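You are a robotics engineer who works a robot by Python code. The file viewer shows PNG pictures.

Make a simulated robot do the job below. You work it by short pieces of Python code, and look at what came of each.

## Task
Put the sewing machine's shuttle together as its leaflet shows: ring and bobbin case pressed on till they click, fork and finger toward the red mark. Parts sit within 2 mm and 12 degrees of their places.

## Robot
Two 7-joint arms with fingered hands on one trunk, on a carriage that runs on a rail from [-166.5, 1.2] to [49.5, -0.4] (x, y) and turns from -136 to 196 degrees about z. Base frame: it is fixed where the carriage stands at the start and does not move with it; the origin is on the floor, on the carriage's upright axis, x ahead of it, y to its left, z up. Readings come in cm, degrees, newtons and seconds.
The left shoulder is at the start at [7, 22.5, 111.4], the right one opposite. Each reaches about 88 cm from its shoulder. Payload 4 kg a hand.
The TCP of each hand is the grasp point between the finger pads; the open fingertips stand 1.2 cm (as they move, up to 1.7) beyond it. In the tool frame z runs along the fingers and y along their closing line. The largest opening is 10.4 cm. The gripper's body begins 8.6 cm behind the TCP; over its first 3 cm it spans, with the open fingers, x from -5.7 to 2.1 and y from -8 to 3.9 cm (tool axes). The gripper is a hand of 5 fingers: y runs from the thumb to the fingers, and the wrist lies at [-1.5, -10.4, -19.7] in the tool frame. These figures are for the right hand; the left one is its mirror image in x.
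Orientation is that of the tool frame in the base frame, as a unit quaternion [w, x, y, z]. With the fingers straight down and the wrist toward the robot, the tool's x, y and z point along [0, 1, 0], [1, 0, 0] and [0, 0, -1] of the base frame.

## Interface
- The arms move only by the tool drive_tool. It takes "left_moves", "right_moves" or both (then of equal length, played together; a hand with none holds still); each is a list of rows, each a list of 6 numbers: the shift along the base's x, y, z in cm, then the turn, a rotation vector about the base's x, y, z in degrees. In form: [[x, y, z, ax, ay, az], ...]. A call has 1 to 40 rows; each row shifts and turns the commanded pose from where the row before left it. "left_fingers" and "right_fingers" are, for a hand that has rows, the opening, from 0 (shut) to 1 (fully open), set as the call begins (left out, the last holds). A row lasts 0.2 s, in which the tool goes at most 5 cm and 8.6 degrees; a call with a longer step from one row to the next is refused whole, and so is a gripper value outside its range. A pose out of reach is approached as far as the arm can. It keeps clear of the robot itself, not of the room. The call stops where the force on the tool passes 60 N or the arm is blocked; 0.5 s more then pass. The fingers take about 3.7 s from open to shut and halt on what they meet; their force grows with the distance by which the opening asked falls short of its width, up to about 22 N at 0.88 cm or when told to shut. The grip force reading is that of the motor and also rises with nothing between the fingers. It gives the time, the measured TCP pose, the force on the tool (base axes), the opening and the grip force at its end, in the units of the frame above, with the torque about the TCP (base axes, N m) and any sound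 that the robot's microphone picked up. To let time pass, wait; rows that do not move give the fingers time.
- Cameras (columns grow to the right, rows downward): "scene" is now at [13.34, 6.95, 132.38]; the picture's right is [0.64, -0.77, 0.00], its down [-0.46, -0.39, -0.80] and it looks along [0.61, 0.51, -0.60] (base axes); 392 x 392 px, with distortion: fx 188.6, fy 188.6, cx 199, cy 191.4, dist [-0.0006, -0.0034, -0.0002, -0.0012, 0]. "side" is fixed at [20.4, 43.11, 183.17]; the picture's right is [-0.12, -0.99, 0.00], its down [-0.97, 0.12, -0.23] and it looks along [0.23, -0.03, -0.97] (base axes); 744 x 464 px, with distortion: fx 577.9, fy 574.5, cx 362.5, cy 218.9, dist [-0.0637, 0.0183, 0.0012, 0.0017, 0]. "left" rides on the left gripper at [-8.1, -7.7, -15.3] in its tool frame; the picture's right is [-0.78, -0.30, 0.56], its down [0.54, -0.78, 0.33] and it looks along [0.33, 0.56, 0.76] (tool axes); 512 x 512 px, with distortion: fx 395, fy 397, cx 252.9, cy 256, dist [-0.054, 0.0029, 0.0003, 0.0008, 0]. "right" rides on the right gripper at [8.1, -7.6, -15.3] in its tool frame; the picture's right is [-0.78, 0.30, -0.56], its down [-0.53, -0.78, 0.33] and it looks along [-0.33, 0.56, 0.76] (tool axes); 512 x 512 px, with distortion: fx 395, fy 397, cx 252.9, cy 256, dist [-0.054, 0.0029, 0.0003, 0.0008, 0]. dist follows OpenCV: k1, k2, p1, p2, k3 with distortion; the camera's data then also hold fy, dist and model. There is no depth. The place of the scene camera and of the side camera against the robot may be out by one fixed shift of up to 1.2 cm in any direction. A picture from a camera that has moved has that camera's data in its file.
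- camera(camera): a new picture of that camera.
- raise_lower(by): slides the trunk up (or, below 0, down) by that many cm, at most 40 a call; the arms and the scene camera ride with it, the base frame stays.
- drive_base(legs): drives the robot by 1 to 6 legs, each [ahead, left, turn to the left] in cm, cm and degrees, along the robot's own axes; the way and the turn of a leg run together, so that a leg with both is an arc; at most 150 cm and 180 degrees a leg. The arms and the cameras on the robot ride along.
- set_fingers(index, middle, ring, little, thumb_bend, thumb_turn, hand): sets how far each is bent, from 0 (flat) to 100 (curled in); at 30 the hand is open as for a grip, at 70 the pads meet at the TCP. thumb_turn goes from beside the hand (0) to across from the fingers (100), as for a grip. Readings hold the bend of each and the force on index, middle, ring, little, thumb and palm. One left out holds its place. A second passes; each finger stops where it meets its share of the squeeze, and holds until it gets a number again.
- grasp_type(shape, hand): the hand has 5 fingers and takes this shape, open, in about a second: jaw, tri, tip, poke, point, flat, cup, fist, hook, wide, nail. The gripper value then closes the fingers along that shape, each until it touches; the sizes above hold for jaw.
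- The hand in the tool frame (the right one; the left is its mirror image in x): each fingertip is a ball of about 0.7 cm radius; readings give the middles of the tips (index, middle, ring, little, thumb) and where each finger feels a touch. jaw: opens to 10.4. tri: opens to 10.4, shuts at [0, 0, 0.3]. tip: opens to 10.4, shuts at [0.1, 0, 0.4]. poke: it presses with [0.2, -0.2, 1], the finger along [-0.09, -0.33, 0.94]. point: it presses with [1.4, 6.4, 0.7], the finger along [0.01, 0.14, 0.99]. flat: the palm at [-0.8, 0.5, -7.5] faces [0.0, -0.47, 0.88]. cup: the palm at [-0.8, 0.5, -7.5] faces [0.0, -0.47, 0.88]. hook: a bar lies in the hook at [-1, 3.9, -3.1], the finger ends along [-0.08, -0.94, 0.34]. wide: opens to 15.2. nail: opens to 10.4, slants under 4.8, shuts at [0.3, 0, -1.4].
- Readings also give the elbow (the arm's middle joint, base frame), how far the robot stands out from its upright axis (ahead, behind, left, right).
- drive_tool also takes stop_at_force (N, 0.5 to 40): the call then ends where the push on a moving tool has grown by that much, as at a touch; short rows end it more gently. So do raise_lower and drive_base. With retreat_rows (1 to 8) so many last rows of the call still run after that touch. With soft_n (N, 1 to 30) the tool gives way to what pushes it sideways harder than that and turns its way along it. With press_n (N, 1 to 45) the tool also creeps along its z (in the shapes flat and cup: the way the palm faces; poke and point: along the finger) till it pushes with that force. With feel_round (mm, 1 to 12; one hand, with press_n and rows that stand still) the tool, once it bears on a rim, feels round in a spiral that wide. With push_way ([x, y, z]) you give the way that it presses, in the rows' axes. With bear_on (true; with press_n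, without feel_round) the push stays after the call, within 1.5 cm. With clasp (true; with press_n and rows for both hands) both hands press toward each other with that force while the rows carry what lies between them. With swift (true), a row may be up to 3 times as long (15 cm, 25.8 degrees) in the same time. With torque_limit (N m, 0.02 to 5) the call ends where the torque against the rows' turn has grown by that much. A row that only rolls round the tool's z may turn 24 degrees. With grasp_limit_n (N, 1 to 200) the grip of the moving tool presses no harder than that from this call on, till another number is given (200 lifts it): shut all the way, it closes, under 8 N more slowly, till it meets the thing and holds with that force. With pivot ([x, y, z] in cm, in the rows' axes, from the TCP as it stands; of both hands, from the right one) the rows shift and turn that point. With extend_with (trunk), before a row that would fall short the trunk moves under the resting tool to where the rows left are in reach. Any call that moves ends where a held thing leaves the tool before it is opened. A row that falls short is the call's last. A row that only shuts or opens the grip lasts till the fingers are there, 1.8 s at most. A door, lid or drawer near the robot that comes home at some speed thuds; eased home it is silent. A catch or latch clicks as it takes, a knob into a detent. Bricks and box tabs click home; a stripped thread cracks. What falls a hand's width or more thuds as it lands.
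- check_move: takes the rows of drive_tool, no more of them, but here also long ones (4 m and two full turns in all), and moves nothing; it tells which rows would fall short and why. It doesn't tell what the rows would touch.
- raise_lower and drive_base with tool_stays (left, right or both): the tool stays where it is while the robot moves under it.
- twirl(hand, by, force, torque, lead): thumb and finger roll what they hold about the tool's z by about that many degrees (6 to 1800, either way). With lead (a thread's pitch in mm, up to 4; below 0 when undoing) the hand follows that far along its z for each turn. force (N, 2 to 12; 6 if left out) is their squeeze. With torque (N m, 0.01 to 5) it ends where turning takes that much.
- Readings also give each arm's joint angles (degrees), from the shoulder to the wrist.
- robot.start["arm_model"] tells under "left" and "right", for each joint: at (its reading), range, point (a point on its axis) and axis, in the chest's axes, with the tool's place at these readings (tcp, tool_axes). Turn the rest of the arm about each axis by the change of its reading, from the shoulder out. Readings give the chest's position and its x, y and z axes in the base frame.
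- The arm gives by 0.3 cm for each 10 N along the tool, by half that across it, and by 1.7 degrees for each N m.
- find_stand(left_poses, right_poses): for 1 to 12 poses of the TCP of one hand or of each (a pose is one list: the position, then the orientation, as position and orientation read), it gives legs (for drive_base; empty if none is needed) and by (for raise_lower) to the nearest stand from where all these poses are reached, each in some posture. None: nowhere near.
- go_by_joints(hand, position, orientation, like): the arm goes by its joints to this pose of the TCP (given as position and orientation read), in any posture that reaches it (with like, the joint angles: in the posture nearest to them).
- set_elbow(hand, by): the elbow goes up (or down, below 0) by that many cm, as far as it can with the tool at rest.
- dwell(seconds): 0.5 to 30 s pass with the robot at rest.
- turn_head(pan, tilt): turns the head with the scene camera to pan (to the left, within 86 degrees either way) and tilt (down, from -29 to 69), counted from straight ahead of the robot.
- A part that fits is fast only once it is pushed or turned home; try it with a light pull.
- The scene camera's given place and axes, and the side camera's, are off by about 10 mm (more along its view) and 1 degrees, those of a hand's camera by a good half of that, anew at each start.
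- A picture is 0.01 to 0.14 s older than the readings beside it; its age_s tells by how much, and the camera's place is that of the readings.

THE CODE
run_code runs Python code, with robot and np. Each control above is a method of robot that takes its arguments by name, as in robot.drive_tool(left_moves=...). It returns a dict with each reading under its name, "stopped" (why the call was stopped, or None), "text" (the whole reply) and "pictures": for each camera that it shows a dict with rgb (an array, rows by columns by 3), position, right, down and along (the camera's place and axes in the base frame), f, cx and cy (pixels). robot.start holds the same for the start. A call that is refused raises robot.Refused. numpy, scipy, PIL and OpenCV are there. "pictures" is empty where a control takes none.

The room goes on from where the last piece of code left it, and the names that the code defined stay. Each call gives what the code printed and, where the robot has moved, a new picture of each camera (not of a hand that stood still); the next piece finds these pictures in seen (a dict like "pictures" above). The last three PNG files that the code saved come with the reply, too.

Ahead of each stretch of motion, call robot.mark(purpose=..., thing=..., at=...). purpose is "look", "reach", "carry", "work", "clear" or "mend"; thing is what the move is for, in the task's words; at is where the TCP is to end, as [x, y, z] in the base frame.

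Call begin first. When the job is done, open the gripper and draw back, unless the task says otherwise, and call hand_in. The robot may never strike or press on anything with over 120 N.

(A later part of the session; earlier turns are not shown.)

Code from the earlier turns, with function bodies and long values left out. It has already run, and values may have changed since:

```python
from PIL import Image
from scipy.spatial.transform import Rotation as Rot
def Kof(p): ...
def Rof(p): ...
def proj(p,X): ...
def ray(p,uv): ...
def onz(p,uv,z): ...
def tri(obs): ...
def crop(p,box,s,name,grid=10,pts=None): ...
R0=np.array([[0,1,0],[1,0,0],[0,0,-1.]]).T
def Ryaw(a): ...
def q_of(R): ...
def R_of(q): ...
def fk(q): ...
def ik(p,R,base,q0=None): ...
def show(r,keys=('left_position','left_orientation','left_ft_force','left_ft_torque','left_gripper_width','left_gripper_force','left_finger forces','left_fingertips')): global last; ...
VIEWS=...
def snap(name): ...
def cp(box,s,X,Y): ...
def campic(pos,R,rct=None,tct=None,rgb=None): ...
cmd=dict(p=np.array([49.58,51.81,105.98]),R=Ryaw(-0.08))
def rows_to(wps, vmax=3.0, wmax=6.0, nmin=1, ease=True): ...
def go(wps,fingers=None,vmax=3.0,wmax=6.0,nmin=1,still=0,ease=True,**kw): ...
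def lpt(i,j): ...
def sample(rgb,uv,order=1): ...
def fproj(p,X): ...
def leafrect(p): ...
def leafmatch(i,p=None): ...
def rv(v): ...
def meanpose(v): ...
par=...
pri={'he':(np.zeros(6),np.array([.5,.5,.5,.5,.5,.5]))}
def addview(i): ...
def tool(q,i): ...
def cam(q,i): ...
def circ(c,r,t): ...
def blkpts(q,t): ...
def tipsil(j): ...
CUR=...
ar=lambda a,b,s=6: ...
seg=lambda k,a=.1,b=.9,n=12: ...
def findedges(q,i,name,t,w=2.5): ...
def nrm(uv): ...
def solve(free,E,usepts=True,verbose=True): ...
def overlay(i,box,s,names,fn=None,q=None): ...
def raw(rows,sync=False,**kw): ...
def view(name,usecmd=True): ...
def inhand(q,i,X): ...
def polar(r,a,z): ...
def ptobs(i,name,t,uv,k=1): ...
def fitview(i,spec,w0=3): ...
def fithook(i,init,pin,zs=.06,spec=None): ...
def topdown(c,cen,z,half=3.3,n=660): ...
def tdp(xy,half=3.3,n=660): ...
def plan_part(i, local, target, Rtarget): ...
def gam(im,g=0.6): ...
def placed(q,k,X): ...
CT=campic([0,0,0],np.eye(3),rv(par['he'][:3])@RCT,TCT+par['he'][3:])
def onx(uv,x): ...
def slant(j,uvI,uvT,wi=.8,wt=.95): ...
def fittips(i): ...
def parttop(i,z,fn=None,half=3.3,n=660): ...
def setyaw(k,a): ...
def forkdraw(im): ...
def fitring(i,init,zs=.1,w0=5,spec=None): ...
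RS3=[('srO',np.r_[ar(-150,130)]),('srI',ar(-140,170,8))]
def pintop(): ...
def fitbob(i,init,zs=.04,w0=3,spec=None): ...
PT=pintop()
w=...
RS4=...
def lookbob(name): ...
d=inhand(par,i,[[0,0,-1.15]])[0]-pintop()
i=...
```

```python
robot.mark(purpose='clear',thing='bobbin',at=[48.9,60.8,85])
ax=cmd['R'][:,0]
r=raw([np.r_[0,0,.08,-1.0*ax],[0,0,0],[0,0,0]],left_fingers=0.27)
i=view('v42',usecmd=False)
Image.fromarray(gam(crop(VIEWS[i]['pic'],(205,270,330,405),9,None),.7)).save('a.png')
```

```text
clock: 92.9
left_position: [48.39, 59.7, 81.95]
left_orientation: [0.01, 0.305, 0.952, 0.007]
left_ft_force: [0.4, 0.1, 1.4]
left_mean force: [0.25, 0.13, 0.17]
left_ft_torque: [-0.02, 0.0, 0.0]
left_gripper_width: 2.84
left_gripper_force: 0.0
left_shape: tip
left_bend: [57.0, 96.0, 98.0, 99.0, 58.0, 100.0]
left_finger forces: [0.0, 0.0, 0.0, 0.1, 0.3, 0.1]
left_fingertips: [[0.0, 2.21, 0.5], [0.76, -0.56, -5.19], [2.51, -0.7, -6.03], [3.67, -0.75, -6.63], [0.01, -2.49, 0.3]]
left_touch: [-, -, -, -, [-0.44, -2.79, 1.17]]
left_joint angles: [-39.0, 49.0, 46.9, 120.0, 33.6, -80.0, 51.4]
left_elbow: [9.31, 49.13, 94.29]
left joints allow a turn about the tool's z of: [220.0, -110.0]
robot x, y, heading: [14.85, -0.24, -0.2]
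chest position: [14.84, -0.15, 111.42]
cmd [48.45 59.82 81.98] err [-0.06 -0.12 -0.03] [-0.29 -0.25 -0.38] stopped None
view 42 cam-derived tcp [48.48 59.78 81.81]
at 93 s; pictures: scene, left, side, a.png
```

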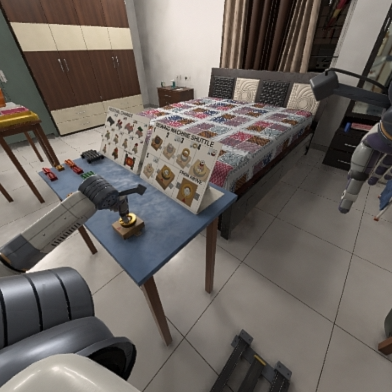

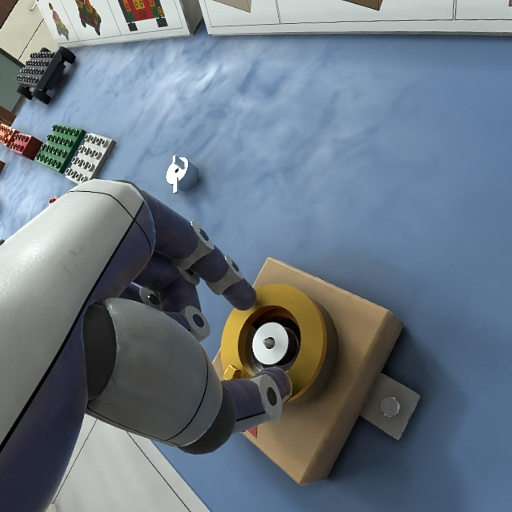

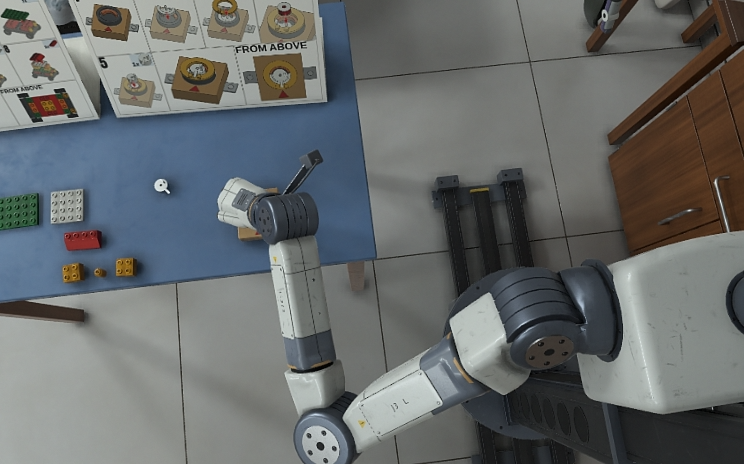

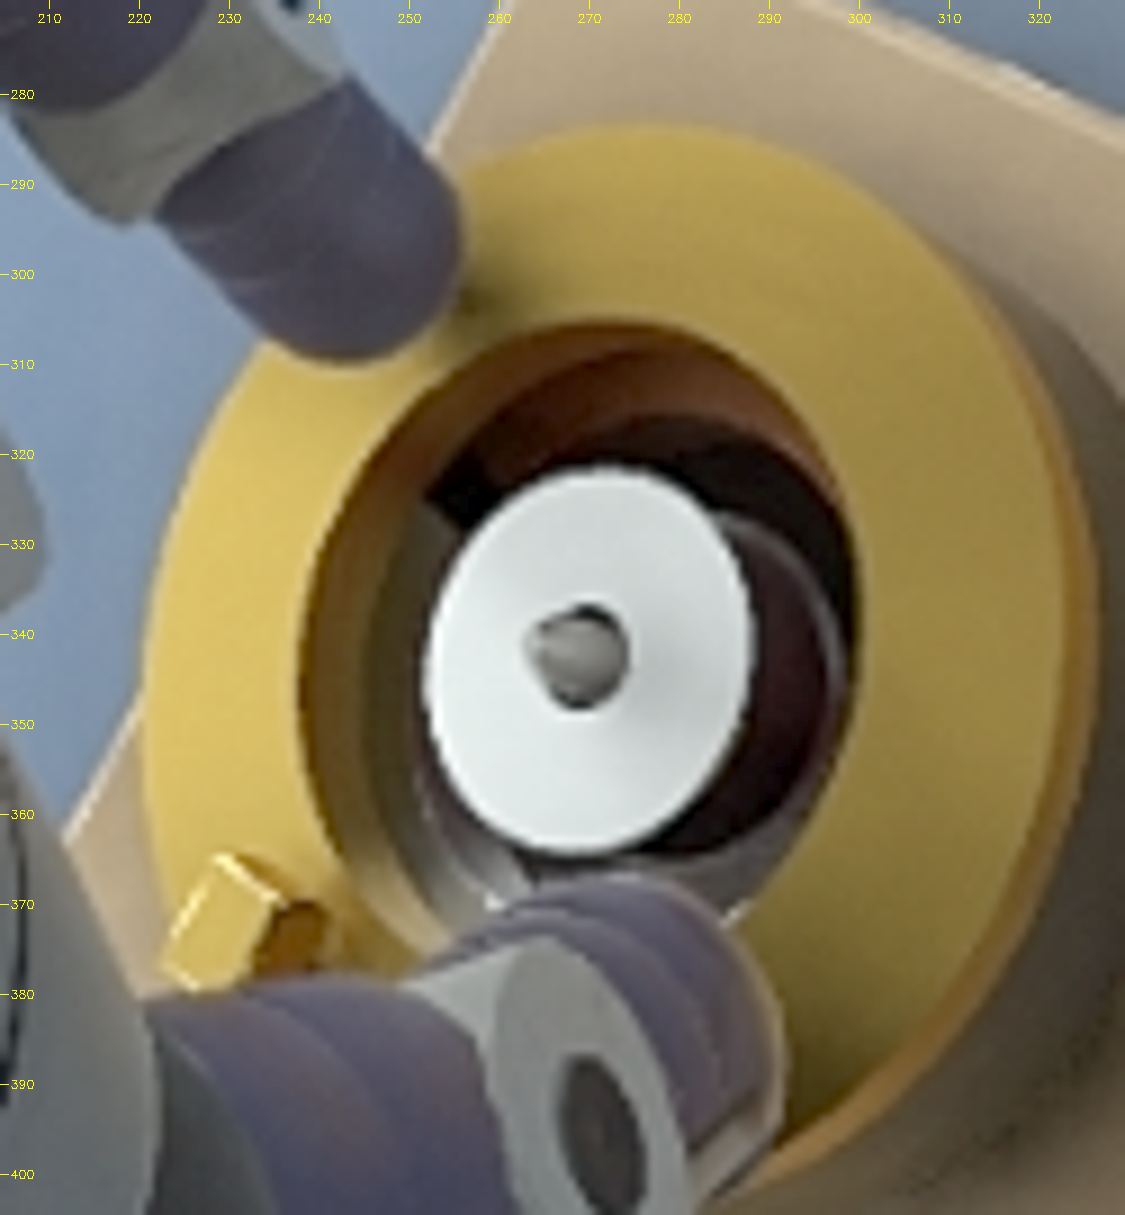

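```python
pri['v42']=(np.zeros(6),np.array([.12]*3+[.08]*3))
RS5=[('srO',np.r_[ar(-100,45),ar(85,140)]),('srI',ar(-90,150,8)),('blk',np.r_[seg(0,.08,.92),seg(1,.03,.25,4),seg(2,.65,.95,6)])]
fitview(42,RS5,3)
par['sb']=np.array([0,0,0,-.03,.05,.15]);pri['sb']=(par['sb'].copy(),np.array([2,2,.01,.3,.3,.03]))
CUR['sbO']=lambda q,i,t,c:placed(q,'sb',circ([0,0,0],q['bob'][3],t))
for it in range(2): solve(['sb'],[findedges(par,42,'sbO',ar(0,350,10),2)],False,it==1)
fitview(37,RS3,3);fitview(38,RS3,3)
par['cs']=np.array([56.05,77.9,77.55,1.25,.3,1.55,38.])
def cpl(q,X): return np.asarray(X)@rv([0,0,q['cs'][6]]).T+q['cs'][:3]
CUR['cO']=lambda q,i,t,c:cpl(q,circ([0,0,0],q['cs'][3],t));CUR['cI']=lambda q,i,t,c:cpl(q,circ([0,0,0],q['cs'][4],t));CUR['cB']=lambda q,i,t,c:cpl(q,circ([0,0,-q['cs'][5]],q['cs'][3],t))
print(tri([(cam(par,0),cp((165,230),10,200,942)),(cam(par,14),(145.7,505.3)),(cam(par,35),(162.5,166.3))]))
print('tab top',tri([(cam(par,35),cp((140,140),16,295,182)),(cam(par,18),(120.3,499)),(cam(par,19),(87,499))]))
ims=[]
for j in (35,37,39,42):
    u=fproj(cam(par,j),par['cs'][:3]).astype(int);ims.append(overlay(j,(u[0]-18,u[1]-24,u[0]+30,u[1]+24),13,['cO','cB']))
Image.fromarray(np.vstack([np.hstack(ims[:2]),np.hstack(ims[2:])])).save('a.png')
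print([fproj(cam(par,j),par['cs'][:3]).astype(int) for j in (35,37,39,42)])
```

```text
v42 [-0.056, 0.177, -0.15, -0.022, 0.061, -0.033] +- [0.09 0.1  0.1  0.01 0.01 0.02]
[(42, 'srO', 31, 0.21), (42, 'srI', 31, 0.16), (42, 'blk', 21, 0.46)]
tool [48.41 59.8  81.85] [-0.18 -1.19 54.43]
sb [0.524, 0.283, 0.0, -0.061, 0.029, 0.153] +- [0.56 0.79 0.01 0.01 0.02 0.03]
[(42, 'sbO', 36, 0.09)]
v37 [-0.159, -0.054, -0.055, -0.035, -0.045, -0.014] +- [0.09 0.09 0.11 0.02 0.01 0.02]
[(37, 'srO', 45, 0.46), (37, 'srI', 38, 0.21)]
tool [41.9  66.88 77.3 ] [-0.36  0.18 25.08]
v38 [-0.05, -0.048, -0.089, -0.047, -0.086, 0.006] +- [0.1  0.1  0.11 0.02 0.01 0.02]
[(38, 'srO', 47, 0.16), (38, 'srI', 38, 0.23)]
tool [42.02 66.83 79.41] [-0.35  0.18 25.07]
(array([55.98, 77.93, 77.49]), [array([-0.1,  0.1]), array([ 0.3, -0. ]), array([ 0. , -0.2])])
tab top (array([56.5 , 77.36, 78.65]), [array([-0.3, -0. ]), array([ 0.5, -0.2]), array([-0.1,  0.1])])
[array([162, 164]), array([136, 147]), array([179, 170]), array([175, 169])]
at 93 s; pictures: a.png
```

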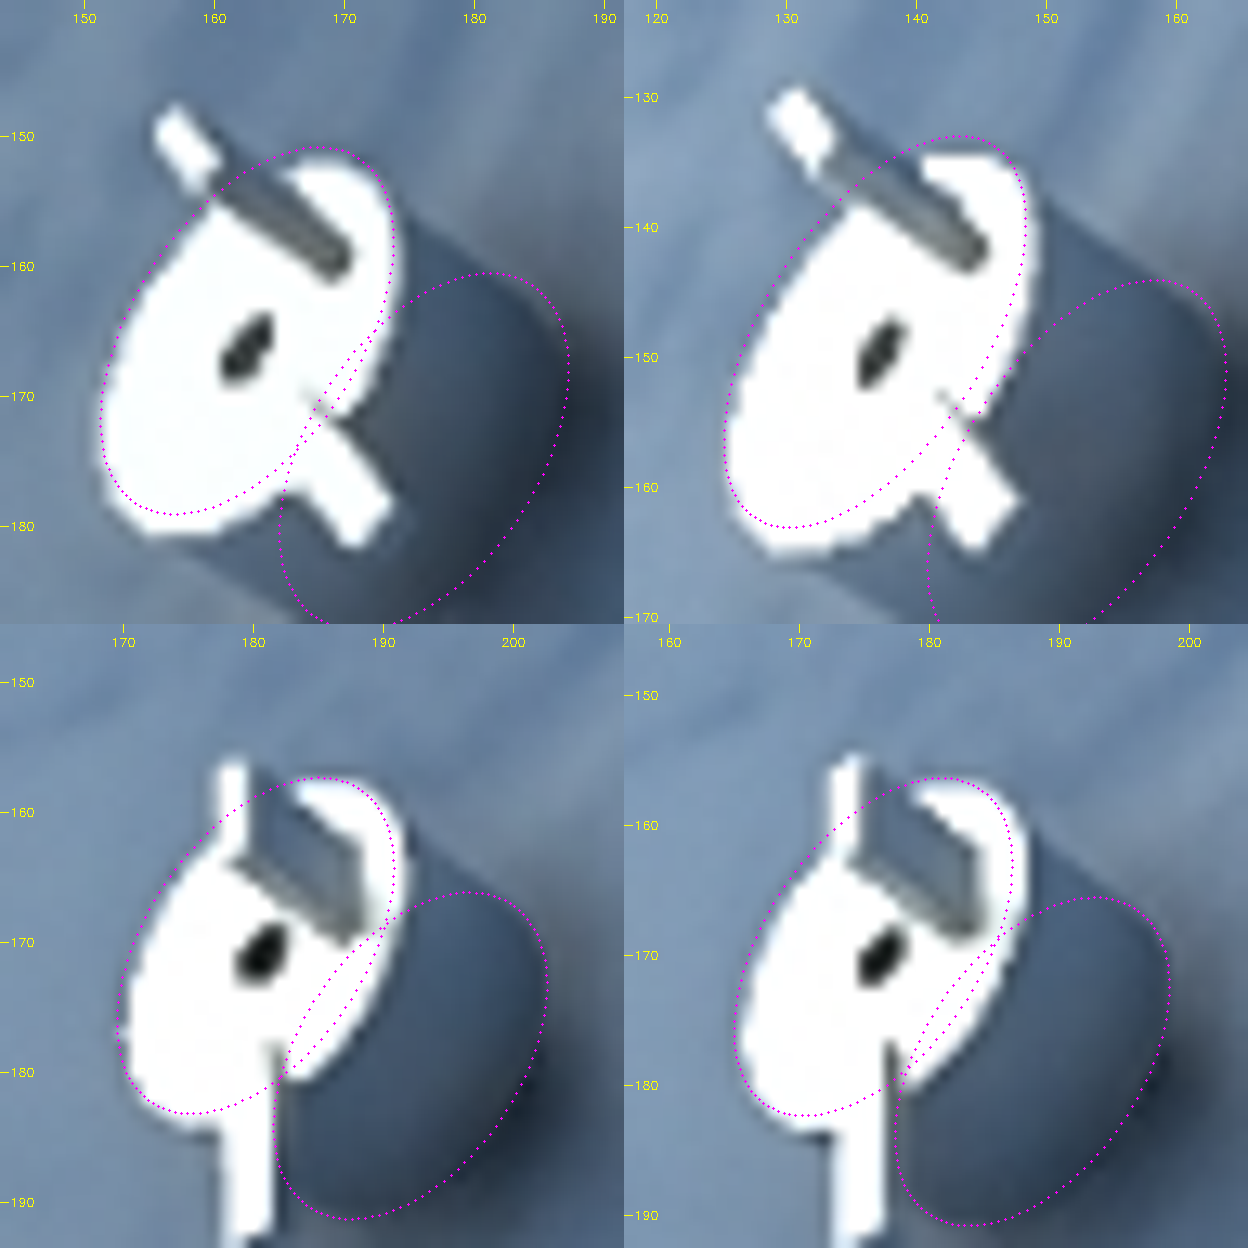

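```python
par['cs']=np.array([55.98,77.93,77.49,1.27,.3,1.48,42.])
Xf,e=tri([(cam(par,35),cp((140,140),16,520,646))),(cam(par,0),cp((165,230),10,291,996))]) if False else tri([(cam(par,35),cp((140,140),16,520,646)),(cam(par,0),cp((165,230),10,291,996))])
```

```text
Traceback (most recent call last):
  File "code71", line 3
    Xf,e=tri([(cam(par,35),cp((140,140),16,520,646))),(cam(par,0),cp((165,230),10,291,996))]) if False else tri([(cam(par,35),cp((140,140),16,520,646)),(cam(par,0),cp((165,230),10,291,996))])
                                                    ^
SyntaxError: closing parenthesis ')' does not match opening parenthesis '['
at 93 s; pictures: none, as the robot has not moved
```

```python
par['cs']=np.array([55.98,77.93,77.49,1.27,.3,1.48,42.])
Xf,e=tri([(cam(par,35),cp((140,140),16,520,646)),(cam(par,0),cp((165,230),10,291,996))])
d=Xf-par['cs'][:3];print(d,np.hypot(*d[:2]),np.degrees(np.arctan2(-d[1],-d[0])),e)
def rect(x0,x1,y0,y1,z,t):
    Cn=np.array([[x0,y0],[x1,y0],[x1,y1],[x0,y1],[x0,y0]]);k=np.floor(t).astype(int)%4;fr=(t-np.floor(t))[:,None]
    return np.c_[Cn[k]*(1-fr)+Cn[k+1]*fr,0*t+z]
tt=np.linspace(0,3.99,60)
M=np.vstack([circ([0,0,0],1.27,ar(0,357,4)),circ([0,0,-1.48],1.27,ar(0,357,4)),rect(-2.4,-.75,-.18,.18,.22,tt),rect(-.4,.4,-.93,-.6,1.17,tt)])
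ims=[]
for a in (-90,0):
    Xh=(M-[0,-.77,0])@rv([0,0,a]).T+[0.05,0,-1.25]
    ims.append(crop(VIEWS[6]['pic'],(200,280,310,400),6,None,pts=fproj(CT,Xh@R0)))
Image.fromarray(np.hstack(ims)).save('a.png')
W=[((48.8,60.6,84.5),Ryaw(62)),((56,76.4,83),Ryaw(128)),((56.5,77.36,78.8),Ryaw(131))]
print(robot.check_move(left_moves=rows_to(W))['text'])
```

```text
[-1.83 -1.58  0.19] 2.4226746263744086 40.83127330105577 [array([ 0.1, -0.2]), array([-0. ,  0.1])]
every row is in reach
left fingertips at the last pose, as now bent (base frame): [[55.0, 79.0, 78.2], [56.2, 76.4, 83.9], [55.0, 75.2, 84.7], [54.1, 74.4, 85.2], [58.1, 75.4, 78.4]]
at 93 s; pictures: scene, side, a.png
```

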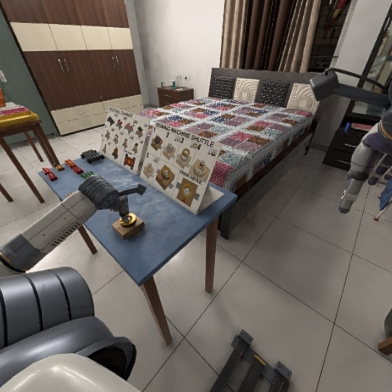

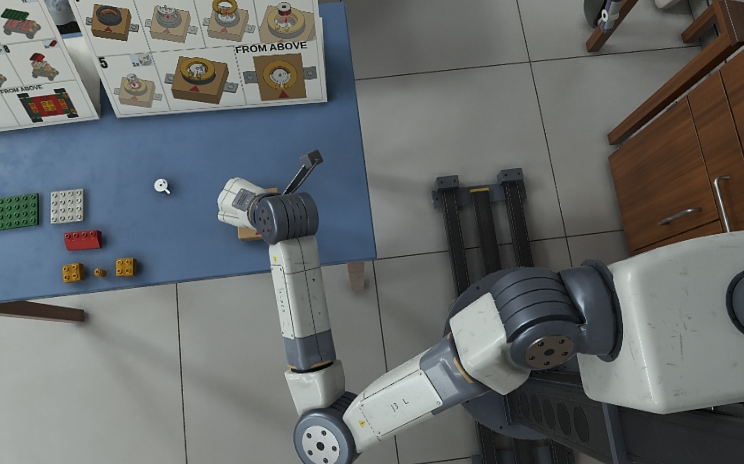

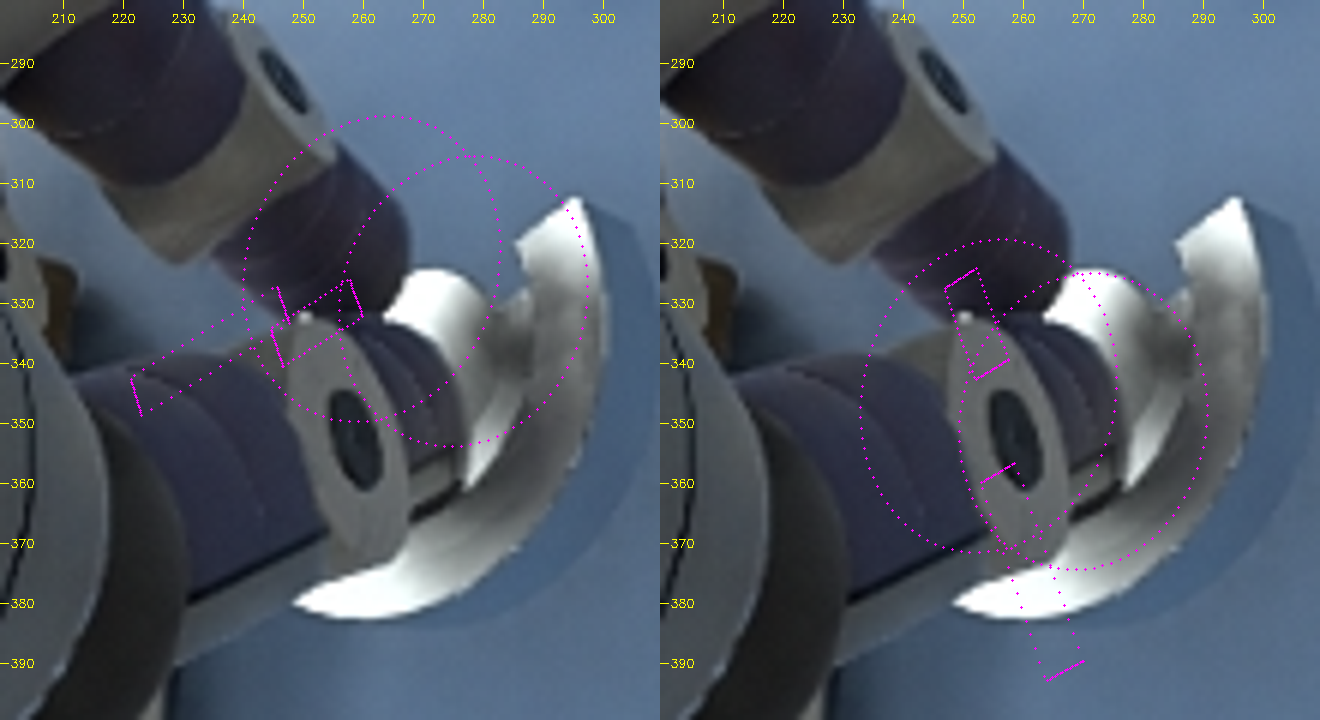

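```python
r=go([((48.45,59.85,83.6),Ryaw(57))],vmax=1.2,ease=False)
robot.mark(purpose='reach',thing='bobbin case',at=[56.5,77.36,78.75])
r=go([((49.5,62,84.8),Ryaw(66)),((56,76.3,83.2),Ryaw(127)),((56.49,77.35,81.0),Ryaw(131))],fingers=0.115,vmax=2.2,wmax=6.5)
i=view('v43',usecmd=False)
CUR['cT']=lambda q,i,t,c:cpl(q,rect(-q['tab'][0],q['tab'][0],q['tab'][1]-q['tab'][2],q['tab'][1]+q['tab'][2],q['tab'][3],t))
CUR['cF']=lambda q,i,t,c:cpl(q,rect(-q['fin'][0],-.75,-q['fin'][1],q['fin'][1],q['fin'][2],t))
par['tab']=np.array([.4,-.77,.165,1.17]);par['fin']=np.array([2.4,.18,.2])
overlay(i,(215,280,335,390),9,['cO','cI','cB',('cT',tt),('cF',tt)],'a.png');
```

```text
clock: 93.8
left_position: [48.55, 59.83, 83.56]
left_orientation: [0.001, 0.285, 0.959, 0.0]
left_ft_force: [0.3, -0.2, 0.3]
left_ft_torque: [-0.01, 0.02, 0.07]
left_gripper_width: 3.01
left_gripper_force: 0.0
left_shape: tip
left_bend: [59.0, 93.0, 95.0, 96.0, 59.0, 100.0]
left_finger forces: [0.0, 0.1, 0.1, 0.0, 0.0, 0.1]
left_fingertips: [[-0.04, 2.12, 0.36], [0.91, -0.46, -4.7], [2.55, -0.67, -5.52], [3.55, -0.8, -6.17], [0.0, -2.26, 0.26]]
left_joint angles: [-37.7, 51.2, 48.0, 120.3, 34.8, -85.2, 53.2]
left_elbow: [10.77, 50.06, 94.65]
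left joints allow a turn about the tool's z of: [220.0, -80.0]
robot x, y, heading: [14.85, -0.24, -0.2]
chest position: [14.84, -0.15, 111.42]
cmd [48.45 59.85 83.6 ] err [ 0.1  -0.02 -0.04] [-0.03 -0.11 -0.1 ] stopped None
clock: 97.5
left_position: [56.52, 77.21, 81.06]
left_orientation: [-0.001, -0.35, 0.937, -0.002]
left_ft_force: [-0.1, -0.5, -0.7]
left_ft_torque: [0.02, 0.01, -0.04]
left_gripper_width: 1.41
left_gripper_force: 0.1
left_shape: tip
left_bend: [65.0, 93.0, 95.0, 96.0, 64.0, 100.0]
left_finger forces: [0.0, 0.1, 0.1, 0.0, 0.0, 0.0]
left_fingertips: [[-0.01, 1.33, 0.41], [0.91, -0.46, -4.7], [2.46, -0.69, -5.62], [3.55, -0.8, -6.17], [-0.04, -1.41, 0.25]]
left_joint angles: [41.2, 59.2, -14.8, 46.8, 16.1, -100.5, 96.3]
left_elbow: [35.02, 51.38, 99.34]
left joints allow a turn about the tool's z of: [140.0, -20.0]
robot x, y, heading: [14.85, -0.24, -0.2]
chest position: [14.86, -0.11, 111.55]
cmd [56.49 77.35 81.  ] err [ 0.03 -0.14  0.06] [-0.25  0.03 -0.04] stopped None
view 43 cam-derived tcp [56.41 77.27 80.96]
at 98 s; pictures: scene, left, side, a.png
```

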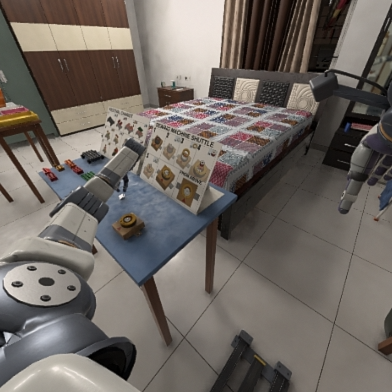

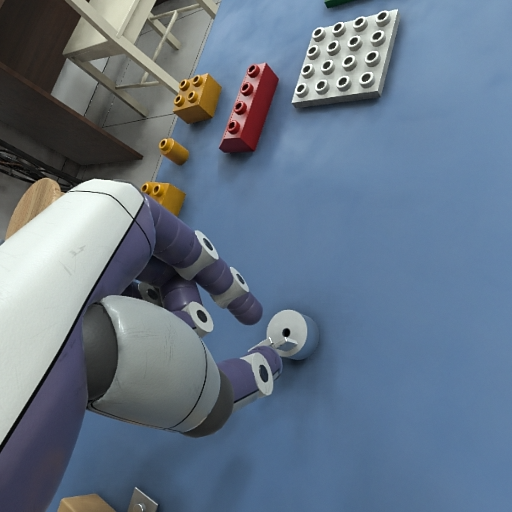

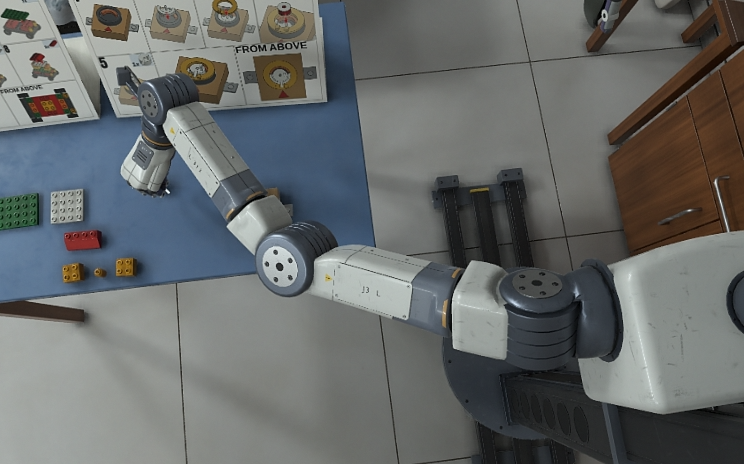

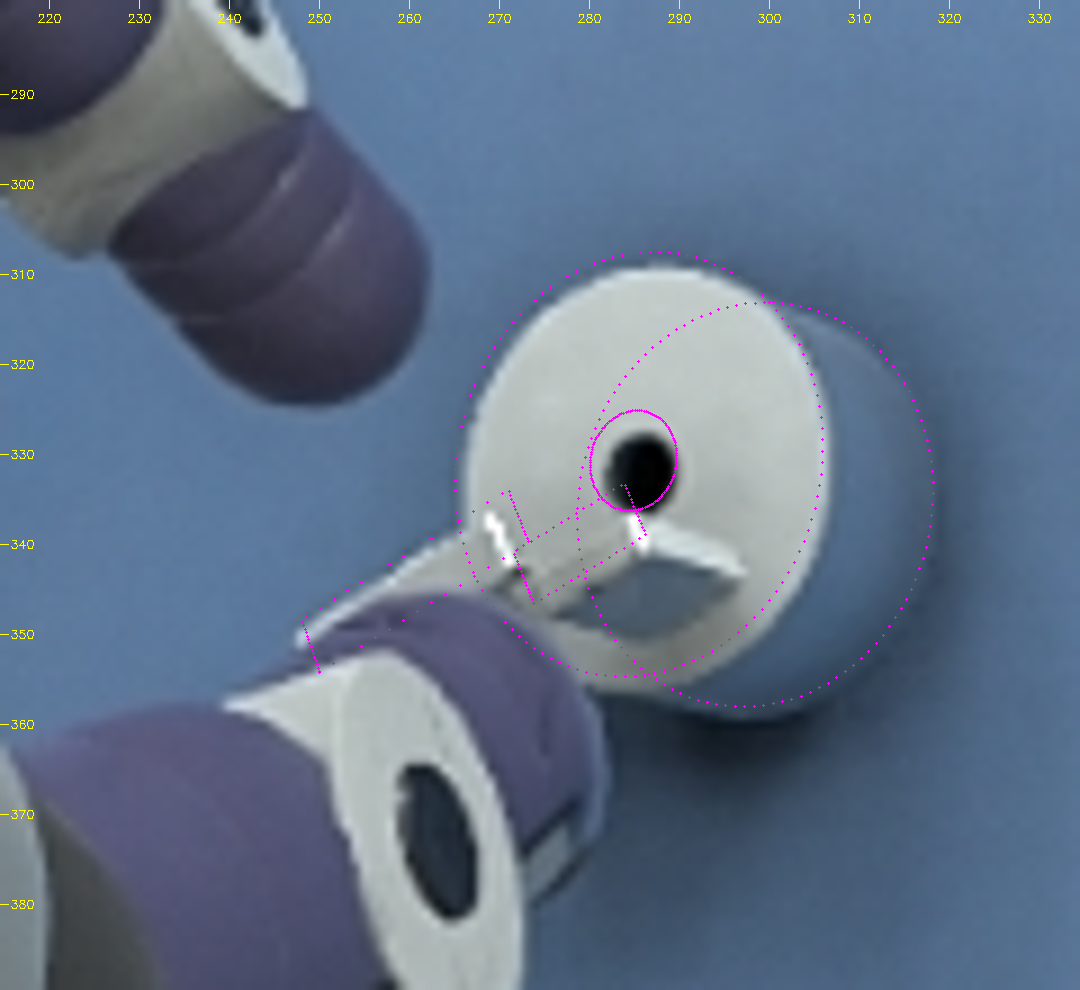

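```python
par['cs'][4]=.25;par['cs'][6]=41.
pri['cs']=(par['cs'].copy(),np.array([.1,.1,.04,.05,.05,.05,2]));pri['tab']=(par['tab'].copy(),np.array([.03,.05,.02,.05]));pri['fin']=(par['fin'].copy(),np.array([.05,.02,.04]))
pri['v43']=(np.zeros(6),np.array([.12]*3+[.08]*3))
CS=[(43,'cO',np.r_[ar(-70,150,8)]),(43,'cI',ar(-30,200,20)),(43,'cB',ar(-50,60,10)),(35,'cO',ar(60,170,15)),(35,'cO',ar(215,300,15)),(39,'cO',ar(60,150,15)),(39,'cO',ar(215,300,15)),(14,'cO',ar(-120,0,15)),(14,'cI',ar(0,330,30))]
CS2=[(43,'cF',seg(2,.4,.9,6)),(43,'cT',np.r_[seg(0,.2,.8,4),seg(1,.3,.7,2)]),(39,'cF',np.r_[seg(0,.1,.6,4),seg(2,.4,.9,4)]),(35,'cF',np.r_[seg(0,.1,.5,3),seg(2,.5,.9,3)])]
for it,w in enumerate((2.5,1.3,1.2)):
    solve(['cs','tab','fin','v43'],[findedges(par,*s,w) for s in CS+(CS2 if it else [])],False,it==2)
p,R=tool(par,43);tb=cpl(par,[0,par['tab'][1],par['tab'][3]]);print(p,tb,'tab top in tool',R.T@(tb-p),'case top in tool',R.T@(par['cs'][:3]-p),Rot.from_matrix(R@R0.T).as_rotvec(degrees=True))
overlay(43,(240,300,325,365),13,['cO','cI','cB',('cT',tt),('cF',tt)],'a.png');
```

```text
cs [56.001, 77.998, 77.423, 1.266, 0.235, 1.422, 40.938] +- [0.01 0.02 0.02 0.   0.01 0.02 0.5 ]
tab [0.392, -0.761, 0.164, 1.183] +- [0.02 0.03 0.02 0.04]
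fin [2.4, 0.206, 0.145] +- [0.05 0.01 0.03]
v43 [-0.02, -0.01, -0.004, -0.018, 0.13, -0.005] +- [0.12 0.12 0.12 0.04 0.02 0.06]
[(43, 'cO', 28, 0.13), (43, 'cI', 12, 0.09), (43, 'cB', 12, 0.3), (35, 'cO', 8, 0.16), (35, 'cO', 6, 0.17), (39, 'cO', 7, 0.65), (39, 'cO', 6, 0.7), (14, 'cO', 9, 0.35), (14, 'cI', 11, 0.3), (43, 'cF', 5, 1.0), (43, 'cT', 6, 0.59), (39, 'cF', 8, 0.26), (35, 'cF', 6, 0.34)]
[56.45 77.37 81.  ] [56.5  77.42 78.61] tab top in tool [-0.08  0.02  2.4 ] case top in tool [-0.09  0.78  3.58] [ -0.2    0.31 130.99]
at 98 s; pictures: a.png
```

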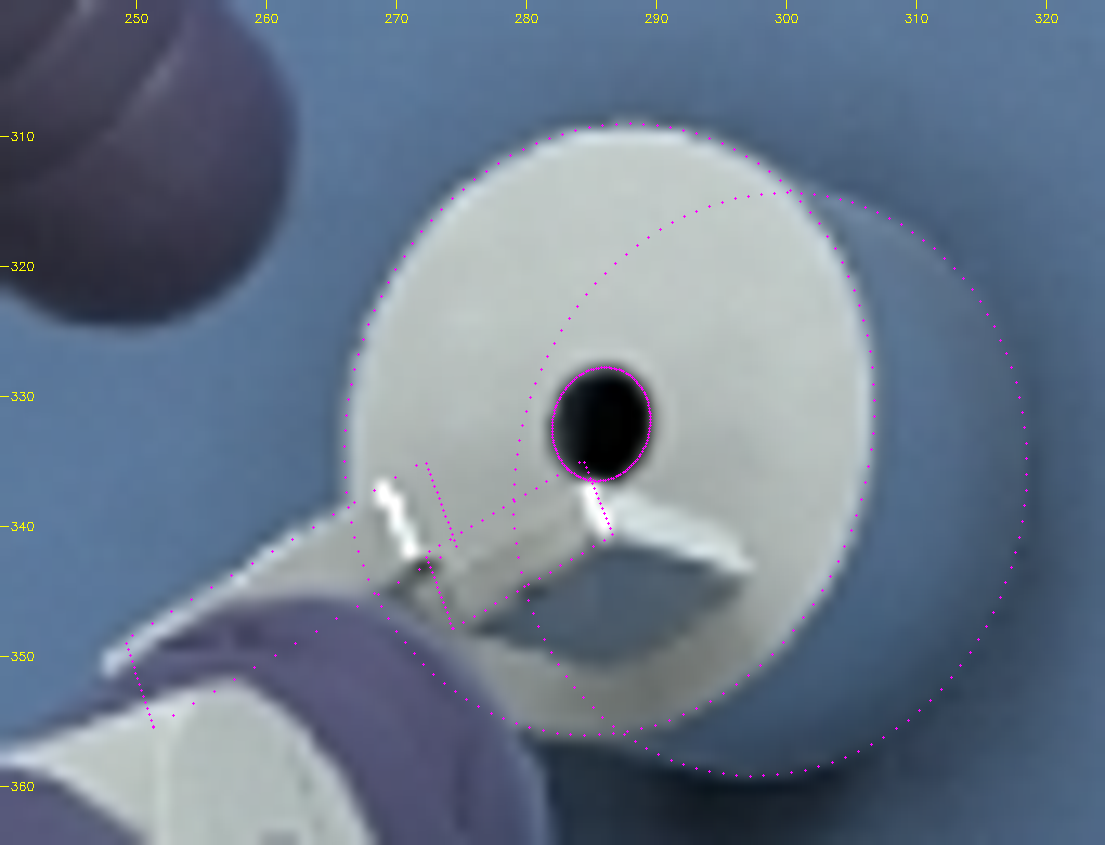

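```python
par['fin']=np.array([2.45,.19,.2])
GP=np.array([-.04,.02,.43])
Rg=Ryaw(131)@rv([-7.5,0,0])
def toolgoal(i,pn,Rn):
    p,R=tool(par,i);return cmd['p']+(np.array(pn)-p),Rn@R.T@cmd['R']
g=tb-[0,0,.24]
w2=toolgoal(43,g-Rg@GP,Rg)
r=go([(w2[0]+[0,0,1.1],w2[1]),w2],vmax=.5,wmax=3)
i=view('v44',usecmd=False);pri['v44']=(np.zeros(6),np.array([.12]*3+[.08]*3))
fitview(i,[('cO',ar(-60,70,8)),('cB',ar(-50,50,10))],4)
p,R=tool(par,i);print('grip point in tool',R.T@(g-p),'want',GP)
Image.fromarray(gam(overlay(i,(205,280,315,390),10,['cO','cI','cB',('cT',tt),('cF',tt)]),.7)).save('a.png')
```

```text
clock: 99.5
left_position: [56.71, 77.28, 78.77]
left_orientation: [-0.018, -0.349, 0.935, 0.061]
left_ft_force: [1.0, -0.4, -0.1]
left_ft_torque: [-0.02, -0.02, -0.01]
left_gripper_width: 1.41
left_gripper_force: 0.1
left_shape: tip
left_bend: [65.0, 93.0, 95.0, 96.0, 64.0, 100.0]
left_finger forces: [0.0, 0.0, 0.0, 0.0, 0.1, 0.0]
left_fingertips: [[-0.01, 1.33, 0.41], [0.91, -0.46, -4.7], [2.46, -0.69, -5.62], [3.55, -0.8, -6.17], [-0.04, -1.41, 0.25]]
left_joint angles: [41.3, 56.2, -19.1, 44.8, 10.1, -98.9, 100.0]
left_elbow: [36.14, 50.23, 98.34]
left joints allow a turn about the tool's z of: [90.0, -10.0]
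robot x, y, heading: [14.85, -0.24, -0.2]
chest position: [14.88, -0.11, 111.55]
cmd [56.56 77.32 78.78] err [ 0.15 -0.04 -0.01] [-0.13 -0.58 -0.09] stopped None
view 44 cam-derived tcp [56.5  77.23 78.66]
v44 [-0.021, 0.017, -0.002, -0.043, 0.14, 0.057] +- [0.12 0.12 0.12 0.05 0.01 0.06]
[(44, 'cO', 17, 0.15), (44, 'cB', 7, 0.52)]
tool [56.56 77.4  78.77] [  8.1  -4.3 130.8]
grip point in tool [0.03 0.01 0.41] want [-0.04  0.02  0.43]
at 99 s; pictures: scene, left, side, a.png
```

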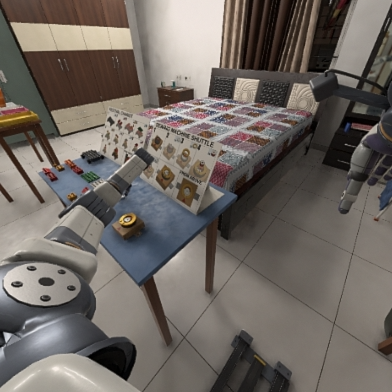

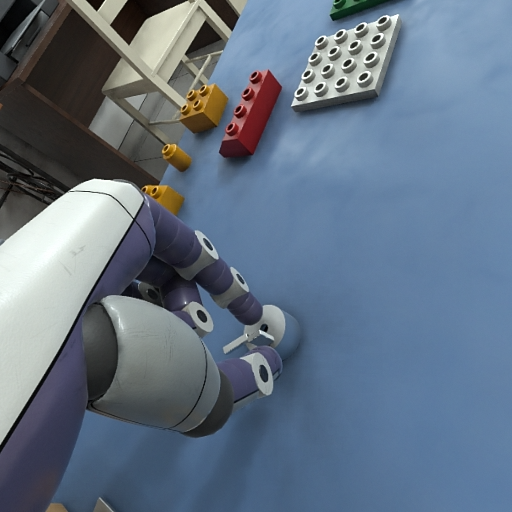

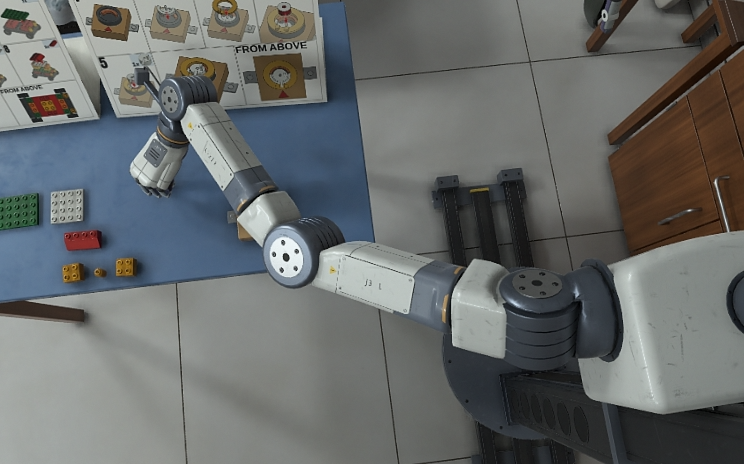

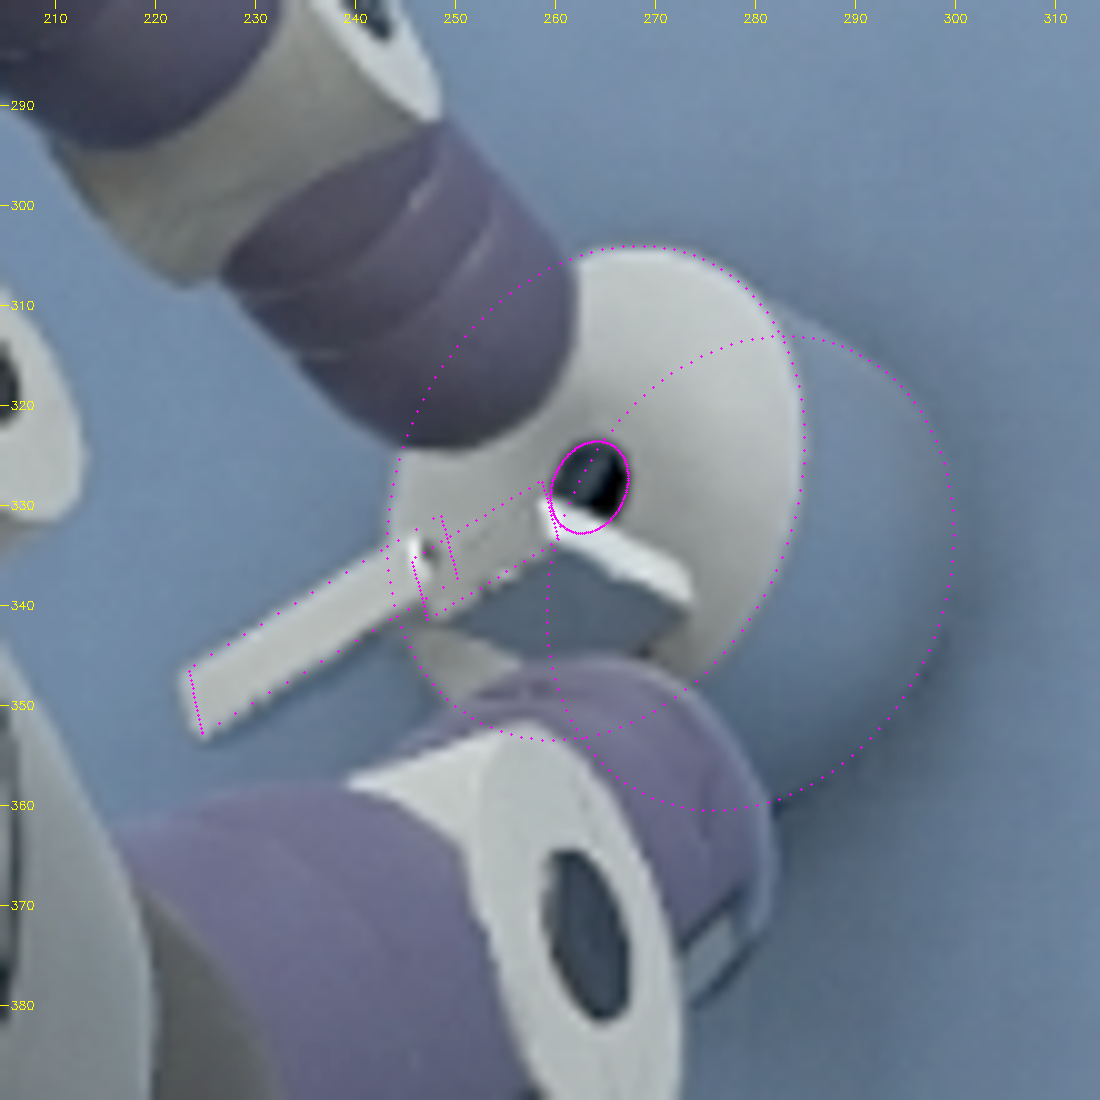

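```python
r=raw([[0,0,0]]*4,left_fingers=0.0,grasp_limit_n=7)
i=view('v45',usecmd=False)
p,R=tool(par,44);RH=R@R0.T
h44=np.r_[Rot.from_matrix(RH.T@rv([0,0,par['cs'][6]])).as_rotvec(degrees=True),RH.T@(par['cs'][:3]-p)];print(h44)
par['h45']=h44.copy()
CUR['m_O']=lambda q,i,t,c:inhand(q,i,circ([0,0,0],q['cs'][3],t));CUR['m_B']=lambda q,i,t,c:inhand(q,i,circ([0,0,-q['cs'][5]],q['cs'][3],t))
CUR['m_T']=lambda q,i,t,c:inhand(q,i,rect(-q['tab'][0],q['tab'][0],q['tab'][1]-q['tab'][2],q['tab'][1]+q['tab'][2],q['tab'][3],t))
CUR['m_F']=lambda q,i,t,c:inhand(q,i,rect(-q['fin'][0],-.75,-q['fin'][1],q['fin'][1],q['fin'][2],t))
MN=['m_O','m_B',('m_T',tt),('m_F',tt)]
Image.fromarray(gam(overlay(i,(205,280,315,390),10,MN),.7)).save('a.png')
```

```text
clock: 101.2
left_position: [56.7, 77.28, 78.76]
left_orientation: [-0.018, -0.349, 0.935, 0.061]
left_ft_force: [-1.0, -0.7, 0.7]
left_mean force: [0.07, -0.14, 0.19]
left_ft_torque: [0.0, -0.04, 0.0]
left_gripper_width: 0.04
left_gripper_force: 7.1
left_shape: tip
left_bend: [70.0, 98.0, 100.0, 100.0, 69.0, 100.0]
left_finger forces: [6.4, 0.0, 0.0, 0.0, 6.3, 0.1]
left_fingertips: [[-0.22, 0.53, 0.4], [0.9, -0.36, -5.52], [2.49, -0.65, -6.25], [3.63, -0.73, -6.8], [0.0, -0.77, 0.34]]
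left_touch: [[-0.1, 0.0, 0.3], -, -, -, [-0.05, -0.29, 0.27]]
left_joint angles: [41.3, 56.2, -19.1, 44.8, 10.1, -98.9, 100.0]
left_elbow: [36.14, 50.23, 98.34]
left joints allow a turn about the tool's z of: [90.0, -10.0]
robot x, y, heading: [14.85, -0.24, -0.2]
chest position: [14.88, -0.1, 111.55]
cmd [56.56 77.32 78.78] err [ 0.14 -0.04 -0.02] [-0.13 -0.58 -0.09] stopped None
view 45 cam-derived tcp [56.48 77.23 78.65]
[ -5.38   6.07 -89.95   0.64   0.04  -1.44]
at 101 s; pictures: scene, left, side, a.png
```

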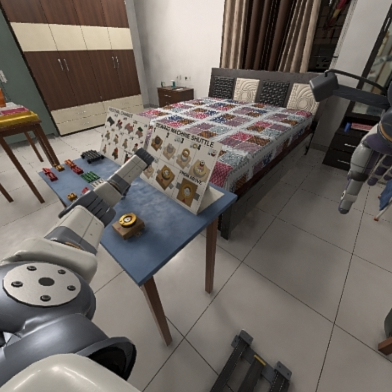

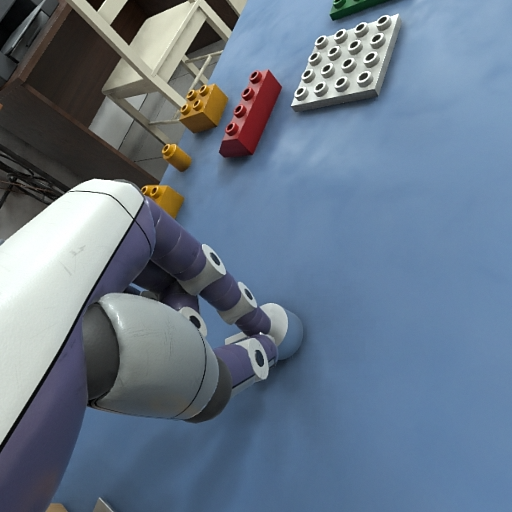

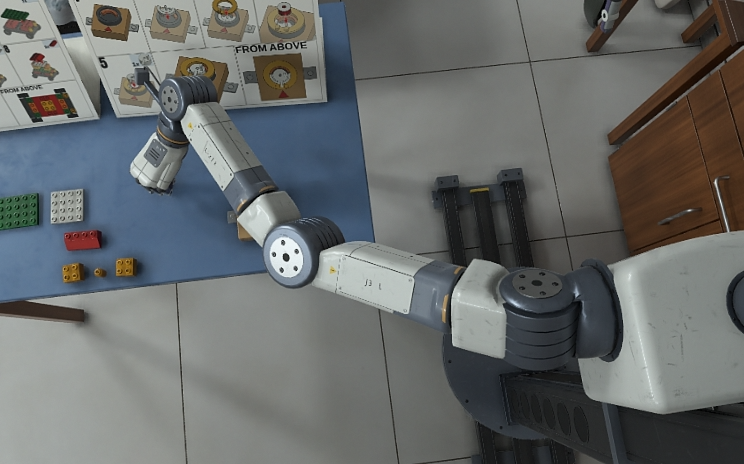

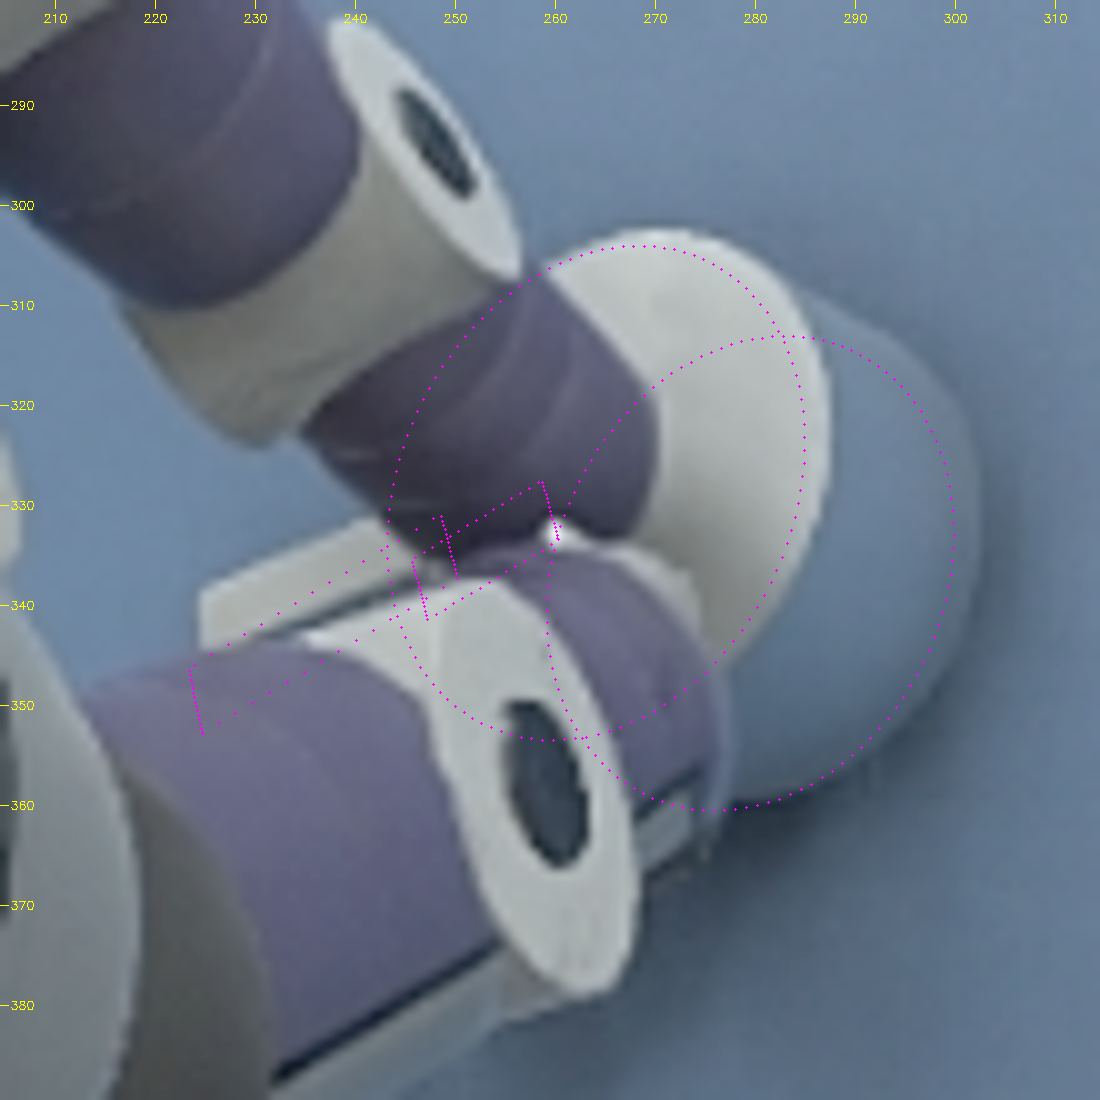

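```python
MSP=[('m_O',ar(-60,62,8)),('m_B',ar(-75,45,8)),('m_F',np.r_[seg(2,.35,.9,6),seg(3,.3,.7,3),seg(0,.3,.7,4)])]
def seat(): return placed(par,'sb',[[0,0,0]])[0]
def fitcase(i,init,zs=.04,w0=3,spec=None,rs=6):
    init=np.array(init,float);par['h%d'%i]=init.copy();pri['h%d'%i]=(init.copy(),np.array([rs,rs,8,.4,.4,zs]))
    for it,w in enumerate((w0,1.5,1.2)):
        solve(['h%d'%i],[findedges(par,i,n,t,w) for n,t in (spec or MSP)],False,it==2)
    p,R=tool(par,i)
    print('case bottom - bobbin top',inhand(par,i,[[0,0,-par['cs'][5]]])-seat(),'top',inhand(par,i,[[0,0,0]])-seat(),'rot',Rot.from_matrix(R@R0.T@rv(par['h%d'%i][:3])).as_euler('xyz',degrees=True))
# view 45 has the same arm pose as view 44
p,R=tool(par,44);VIEWS[45]['p0']=p;VIEWS[45]['R0']=R
par['h45']=h44.copy();setyaw('h45',-7);par['h45'][3:5]+=[.03,-.12]
fitcase(45,par['h45'],zs=.02,rs=.7)
robot.mark(purpose='carry',thing='bobbin case',at=[48.4,58.9,82])
r=go([(cmd['p']+[0,0,2.2],cmd['R'])],vmax=.8)
i=view('v46',usecmd=False)
fitcase(i,par['h45'],zs=.03)
Image.fromarray(gam(overlay(i,(205,280,315,390),10,MN),.7)).save('a.png')
```

```text
h45 [-6.083, 5.283, -99.279, 0.629, -0.126, -1.428] +- [0.4  0.45 0.41 0.01 0.01 0.02]
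[(45, 'm_O', 16, 0.13), (45, 'm_B', 16, 0.24), (45, 'm_F', 10, 0.59)]
case bottom - bobbin top [[ 7.81 18.39 -4.31]] top [[ 7.8  18.38 -2.89]] rot [ 0.26 -0.32 31.57]
clock: 102.5
left_position: [56.58, 77.28, 80.99]
left_orientation: [-0.017, -0.349, 0.935, 0.061]
left_ft_force: [-0.1, -0.1, 0.6]
left_ft_torque: [0.0, -0.01, -0.01]
left_gripper_width: 0.01
left_gripper_force: 7.4
left_shape: tip
left_bend: [69.0, 100.0, 100.0, 100.0, 69.0, 100.0]
left_finger forces: [6.1, 0.0, 0.1, 0.1, 6.1, 0.0]
left_fingertips: [[-0.1, 0.45, 0.36], [0.89, -0.23, -5.89], [2.54, -0.51, -6.42], [3.78, -0.54, -7.02], [0.0, -0.77, 0.34]]
left_touch: [[-0.05, -0.09, 0.4], -, -, -, [-0.09, -0.23, 0.31]]
left_joint angles: [41.6, 57.7, -18.5, 47.6, 10.4, -101.7, 98.9]
left_elbow: [35.9, 50.85, 98.64]
left joints allow a turn about the tool's z of: [90.0, -20.0]
robot x, y, heading: [14.85, -0.24, -0.2]
chest position: [14.87, -0.11, 111.55]
cmd [56.56 77.32 80.98] err [ 0.02 -0.04  0.01] [-0.09 -0.68 -0.1 ] stopped None
view 46 cam-derived tcp [56.41 77.29 80.89]
h46 [-5.532, 5.324, -97.222, 0.607, -0.094, -1.407] +- [0.61 0.59 0.48 0.02 0.01 0.03]
[(46, 'm_O', 16, 0.13), (46, 'm_B', 9, 0.21), (46, 'm_F', 12, 0.54)]
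case bottom - bobbin top [[ 7.73 18.24 -2.13]] top [[ 7.73 18.23 -0.71]] rot [ 0.56 -0.13 33.58]
at 102 s; pictures: scene, left, side, a.png
```

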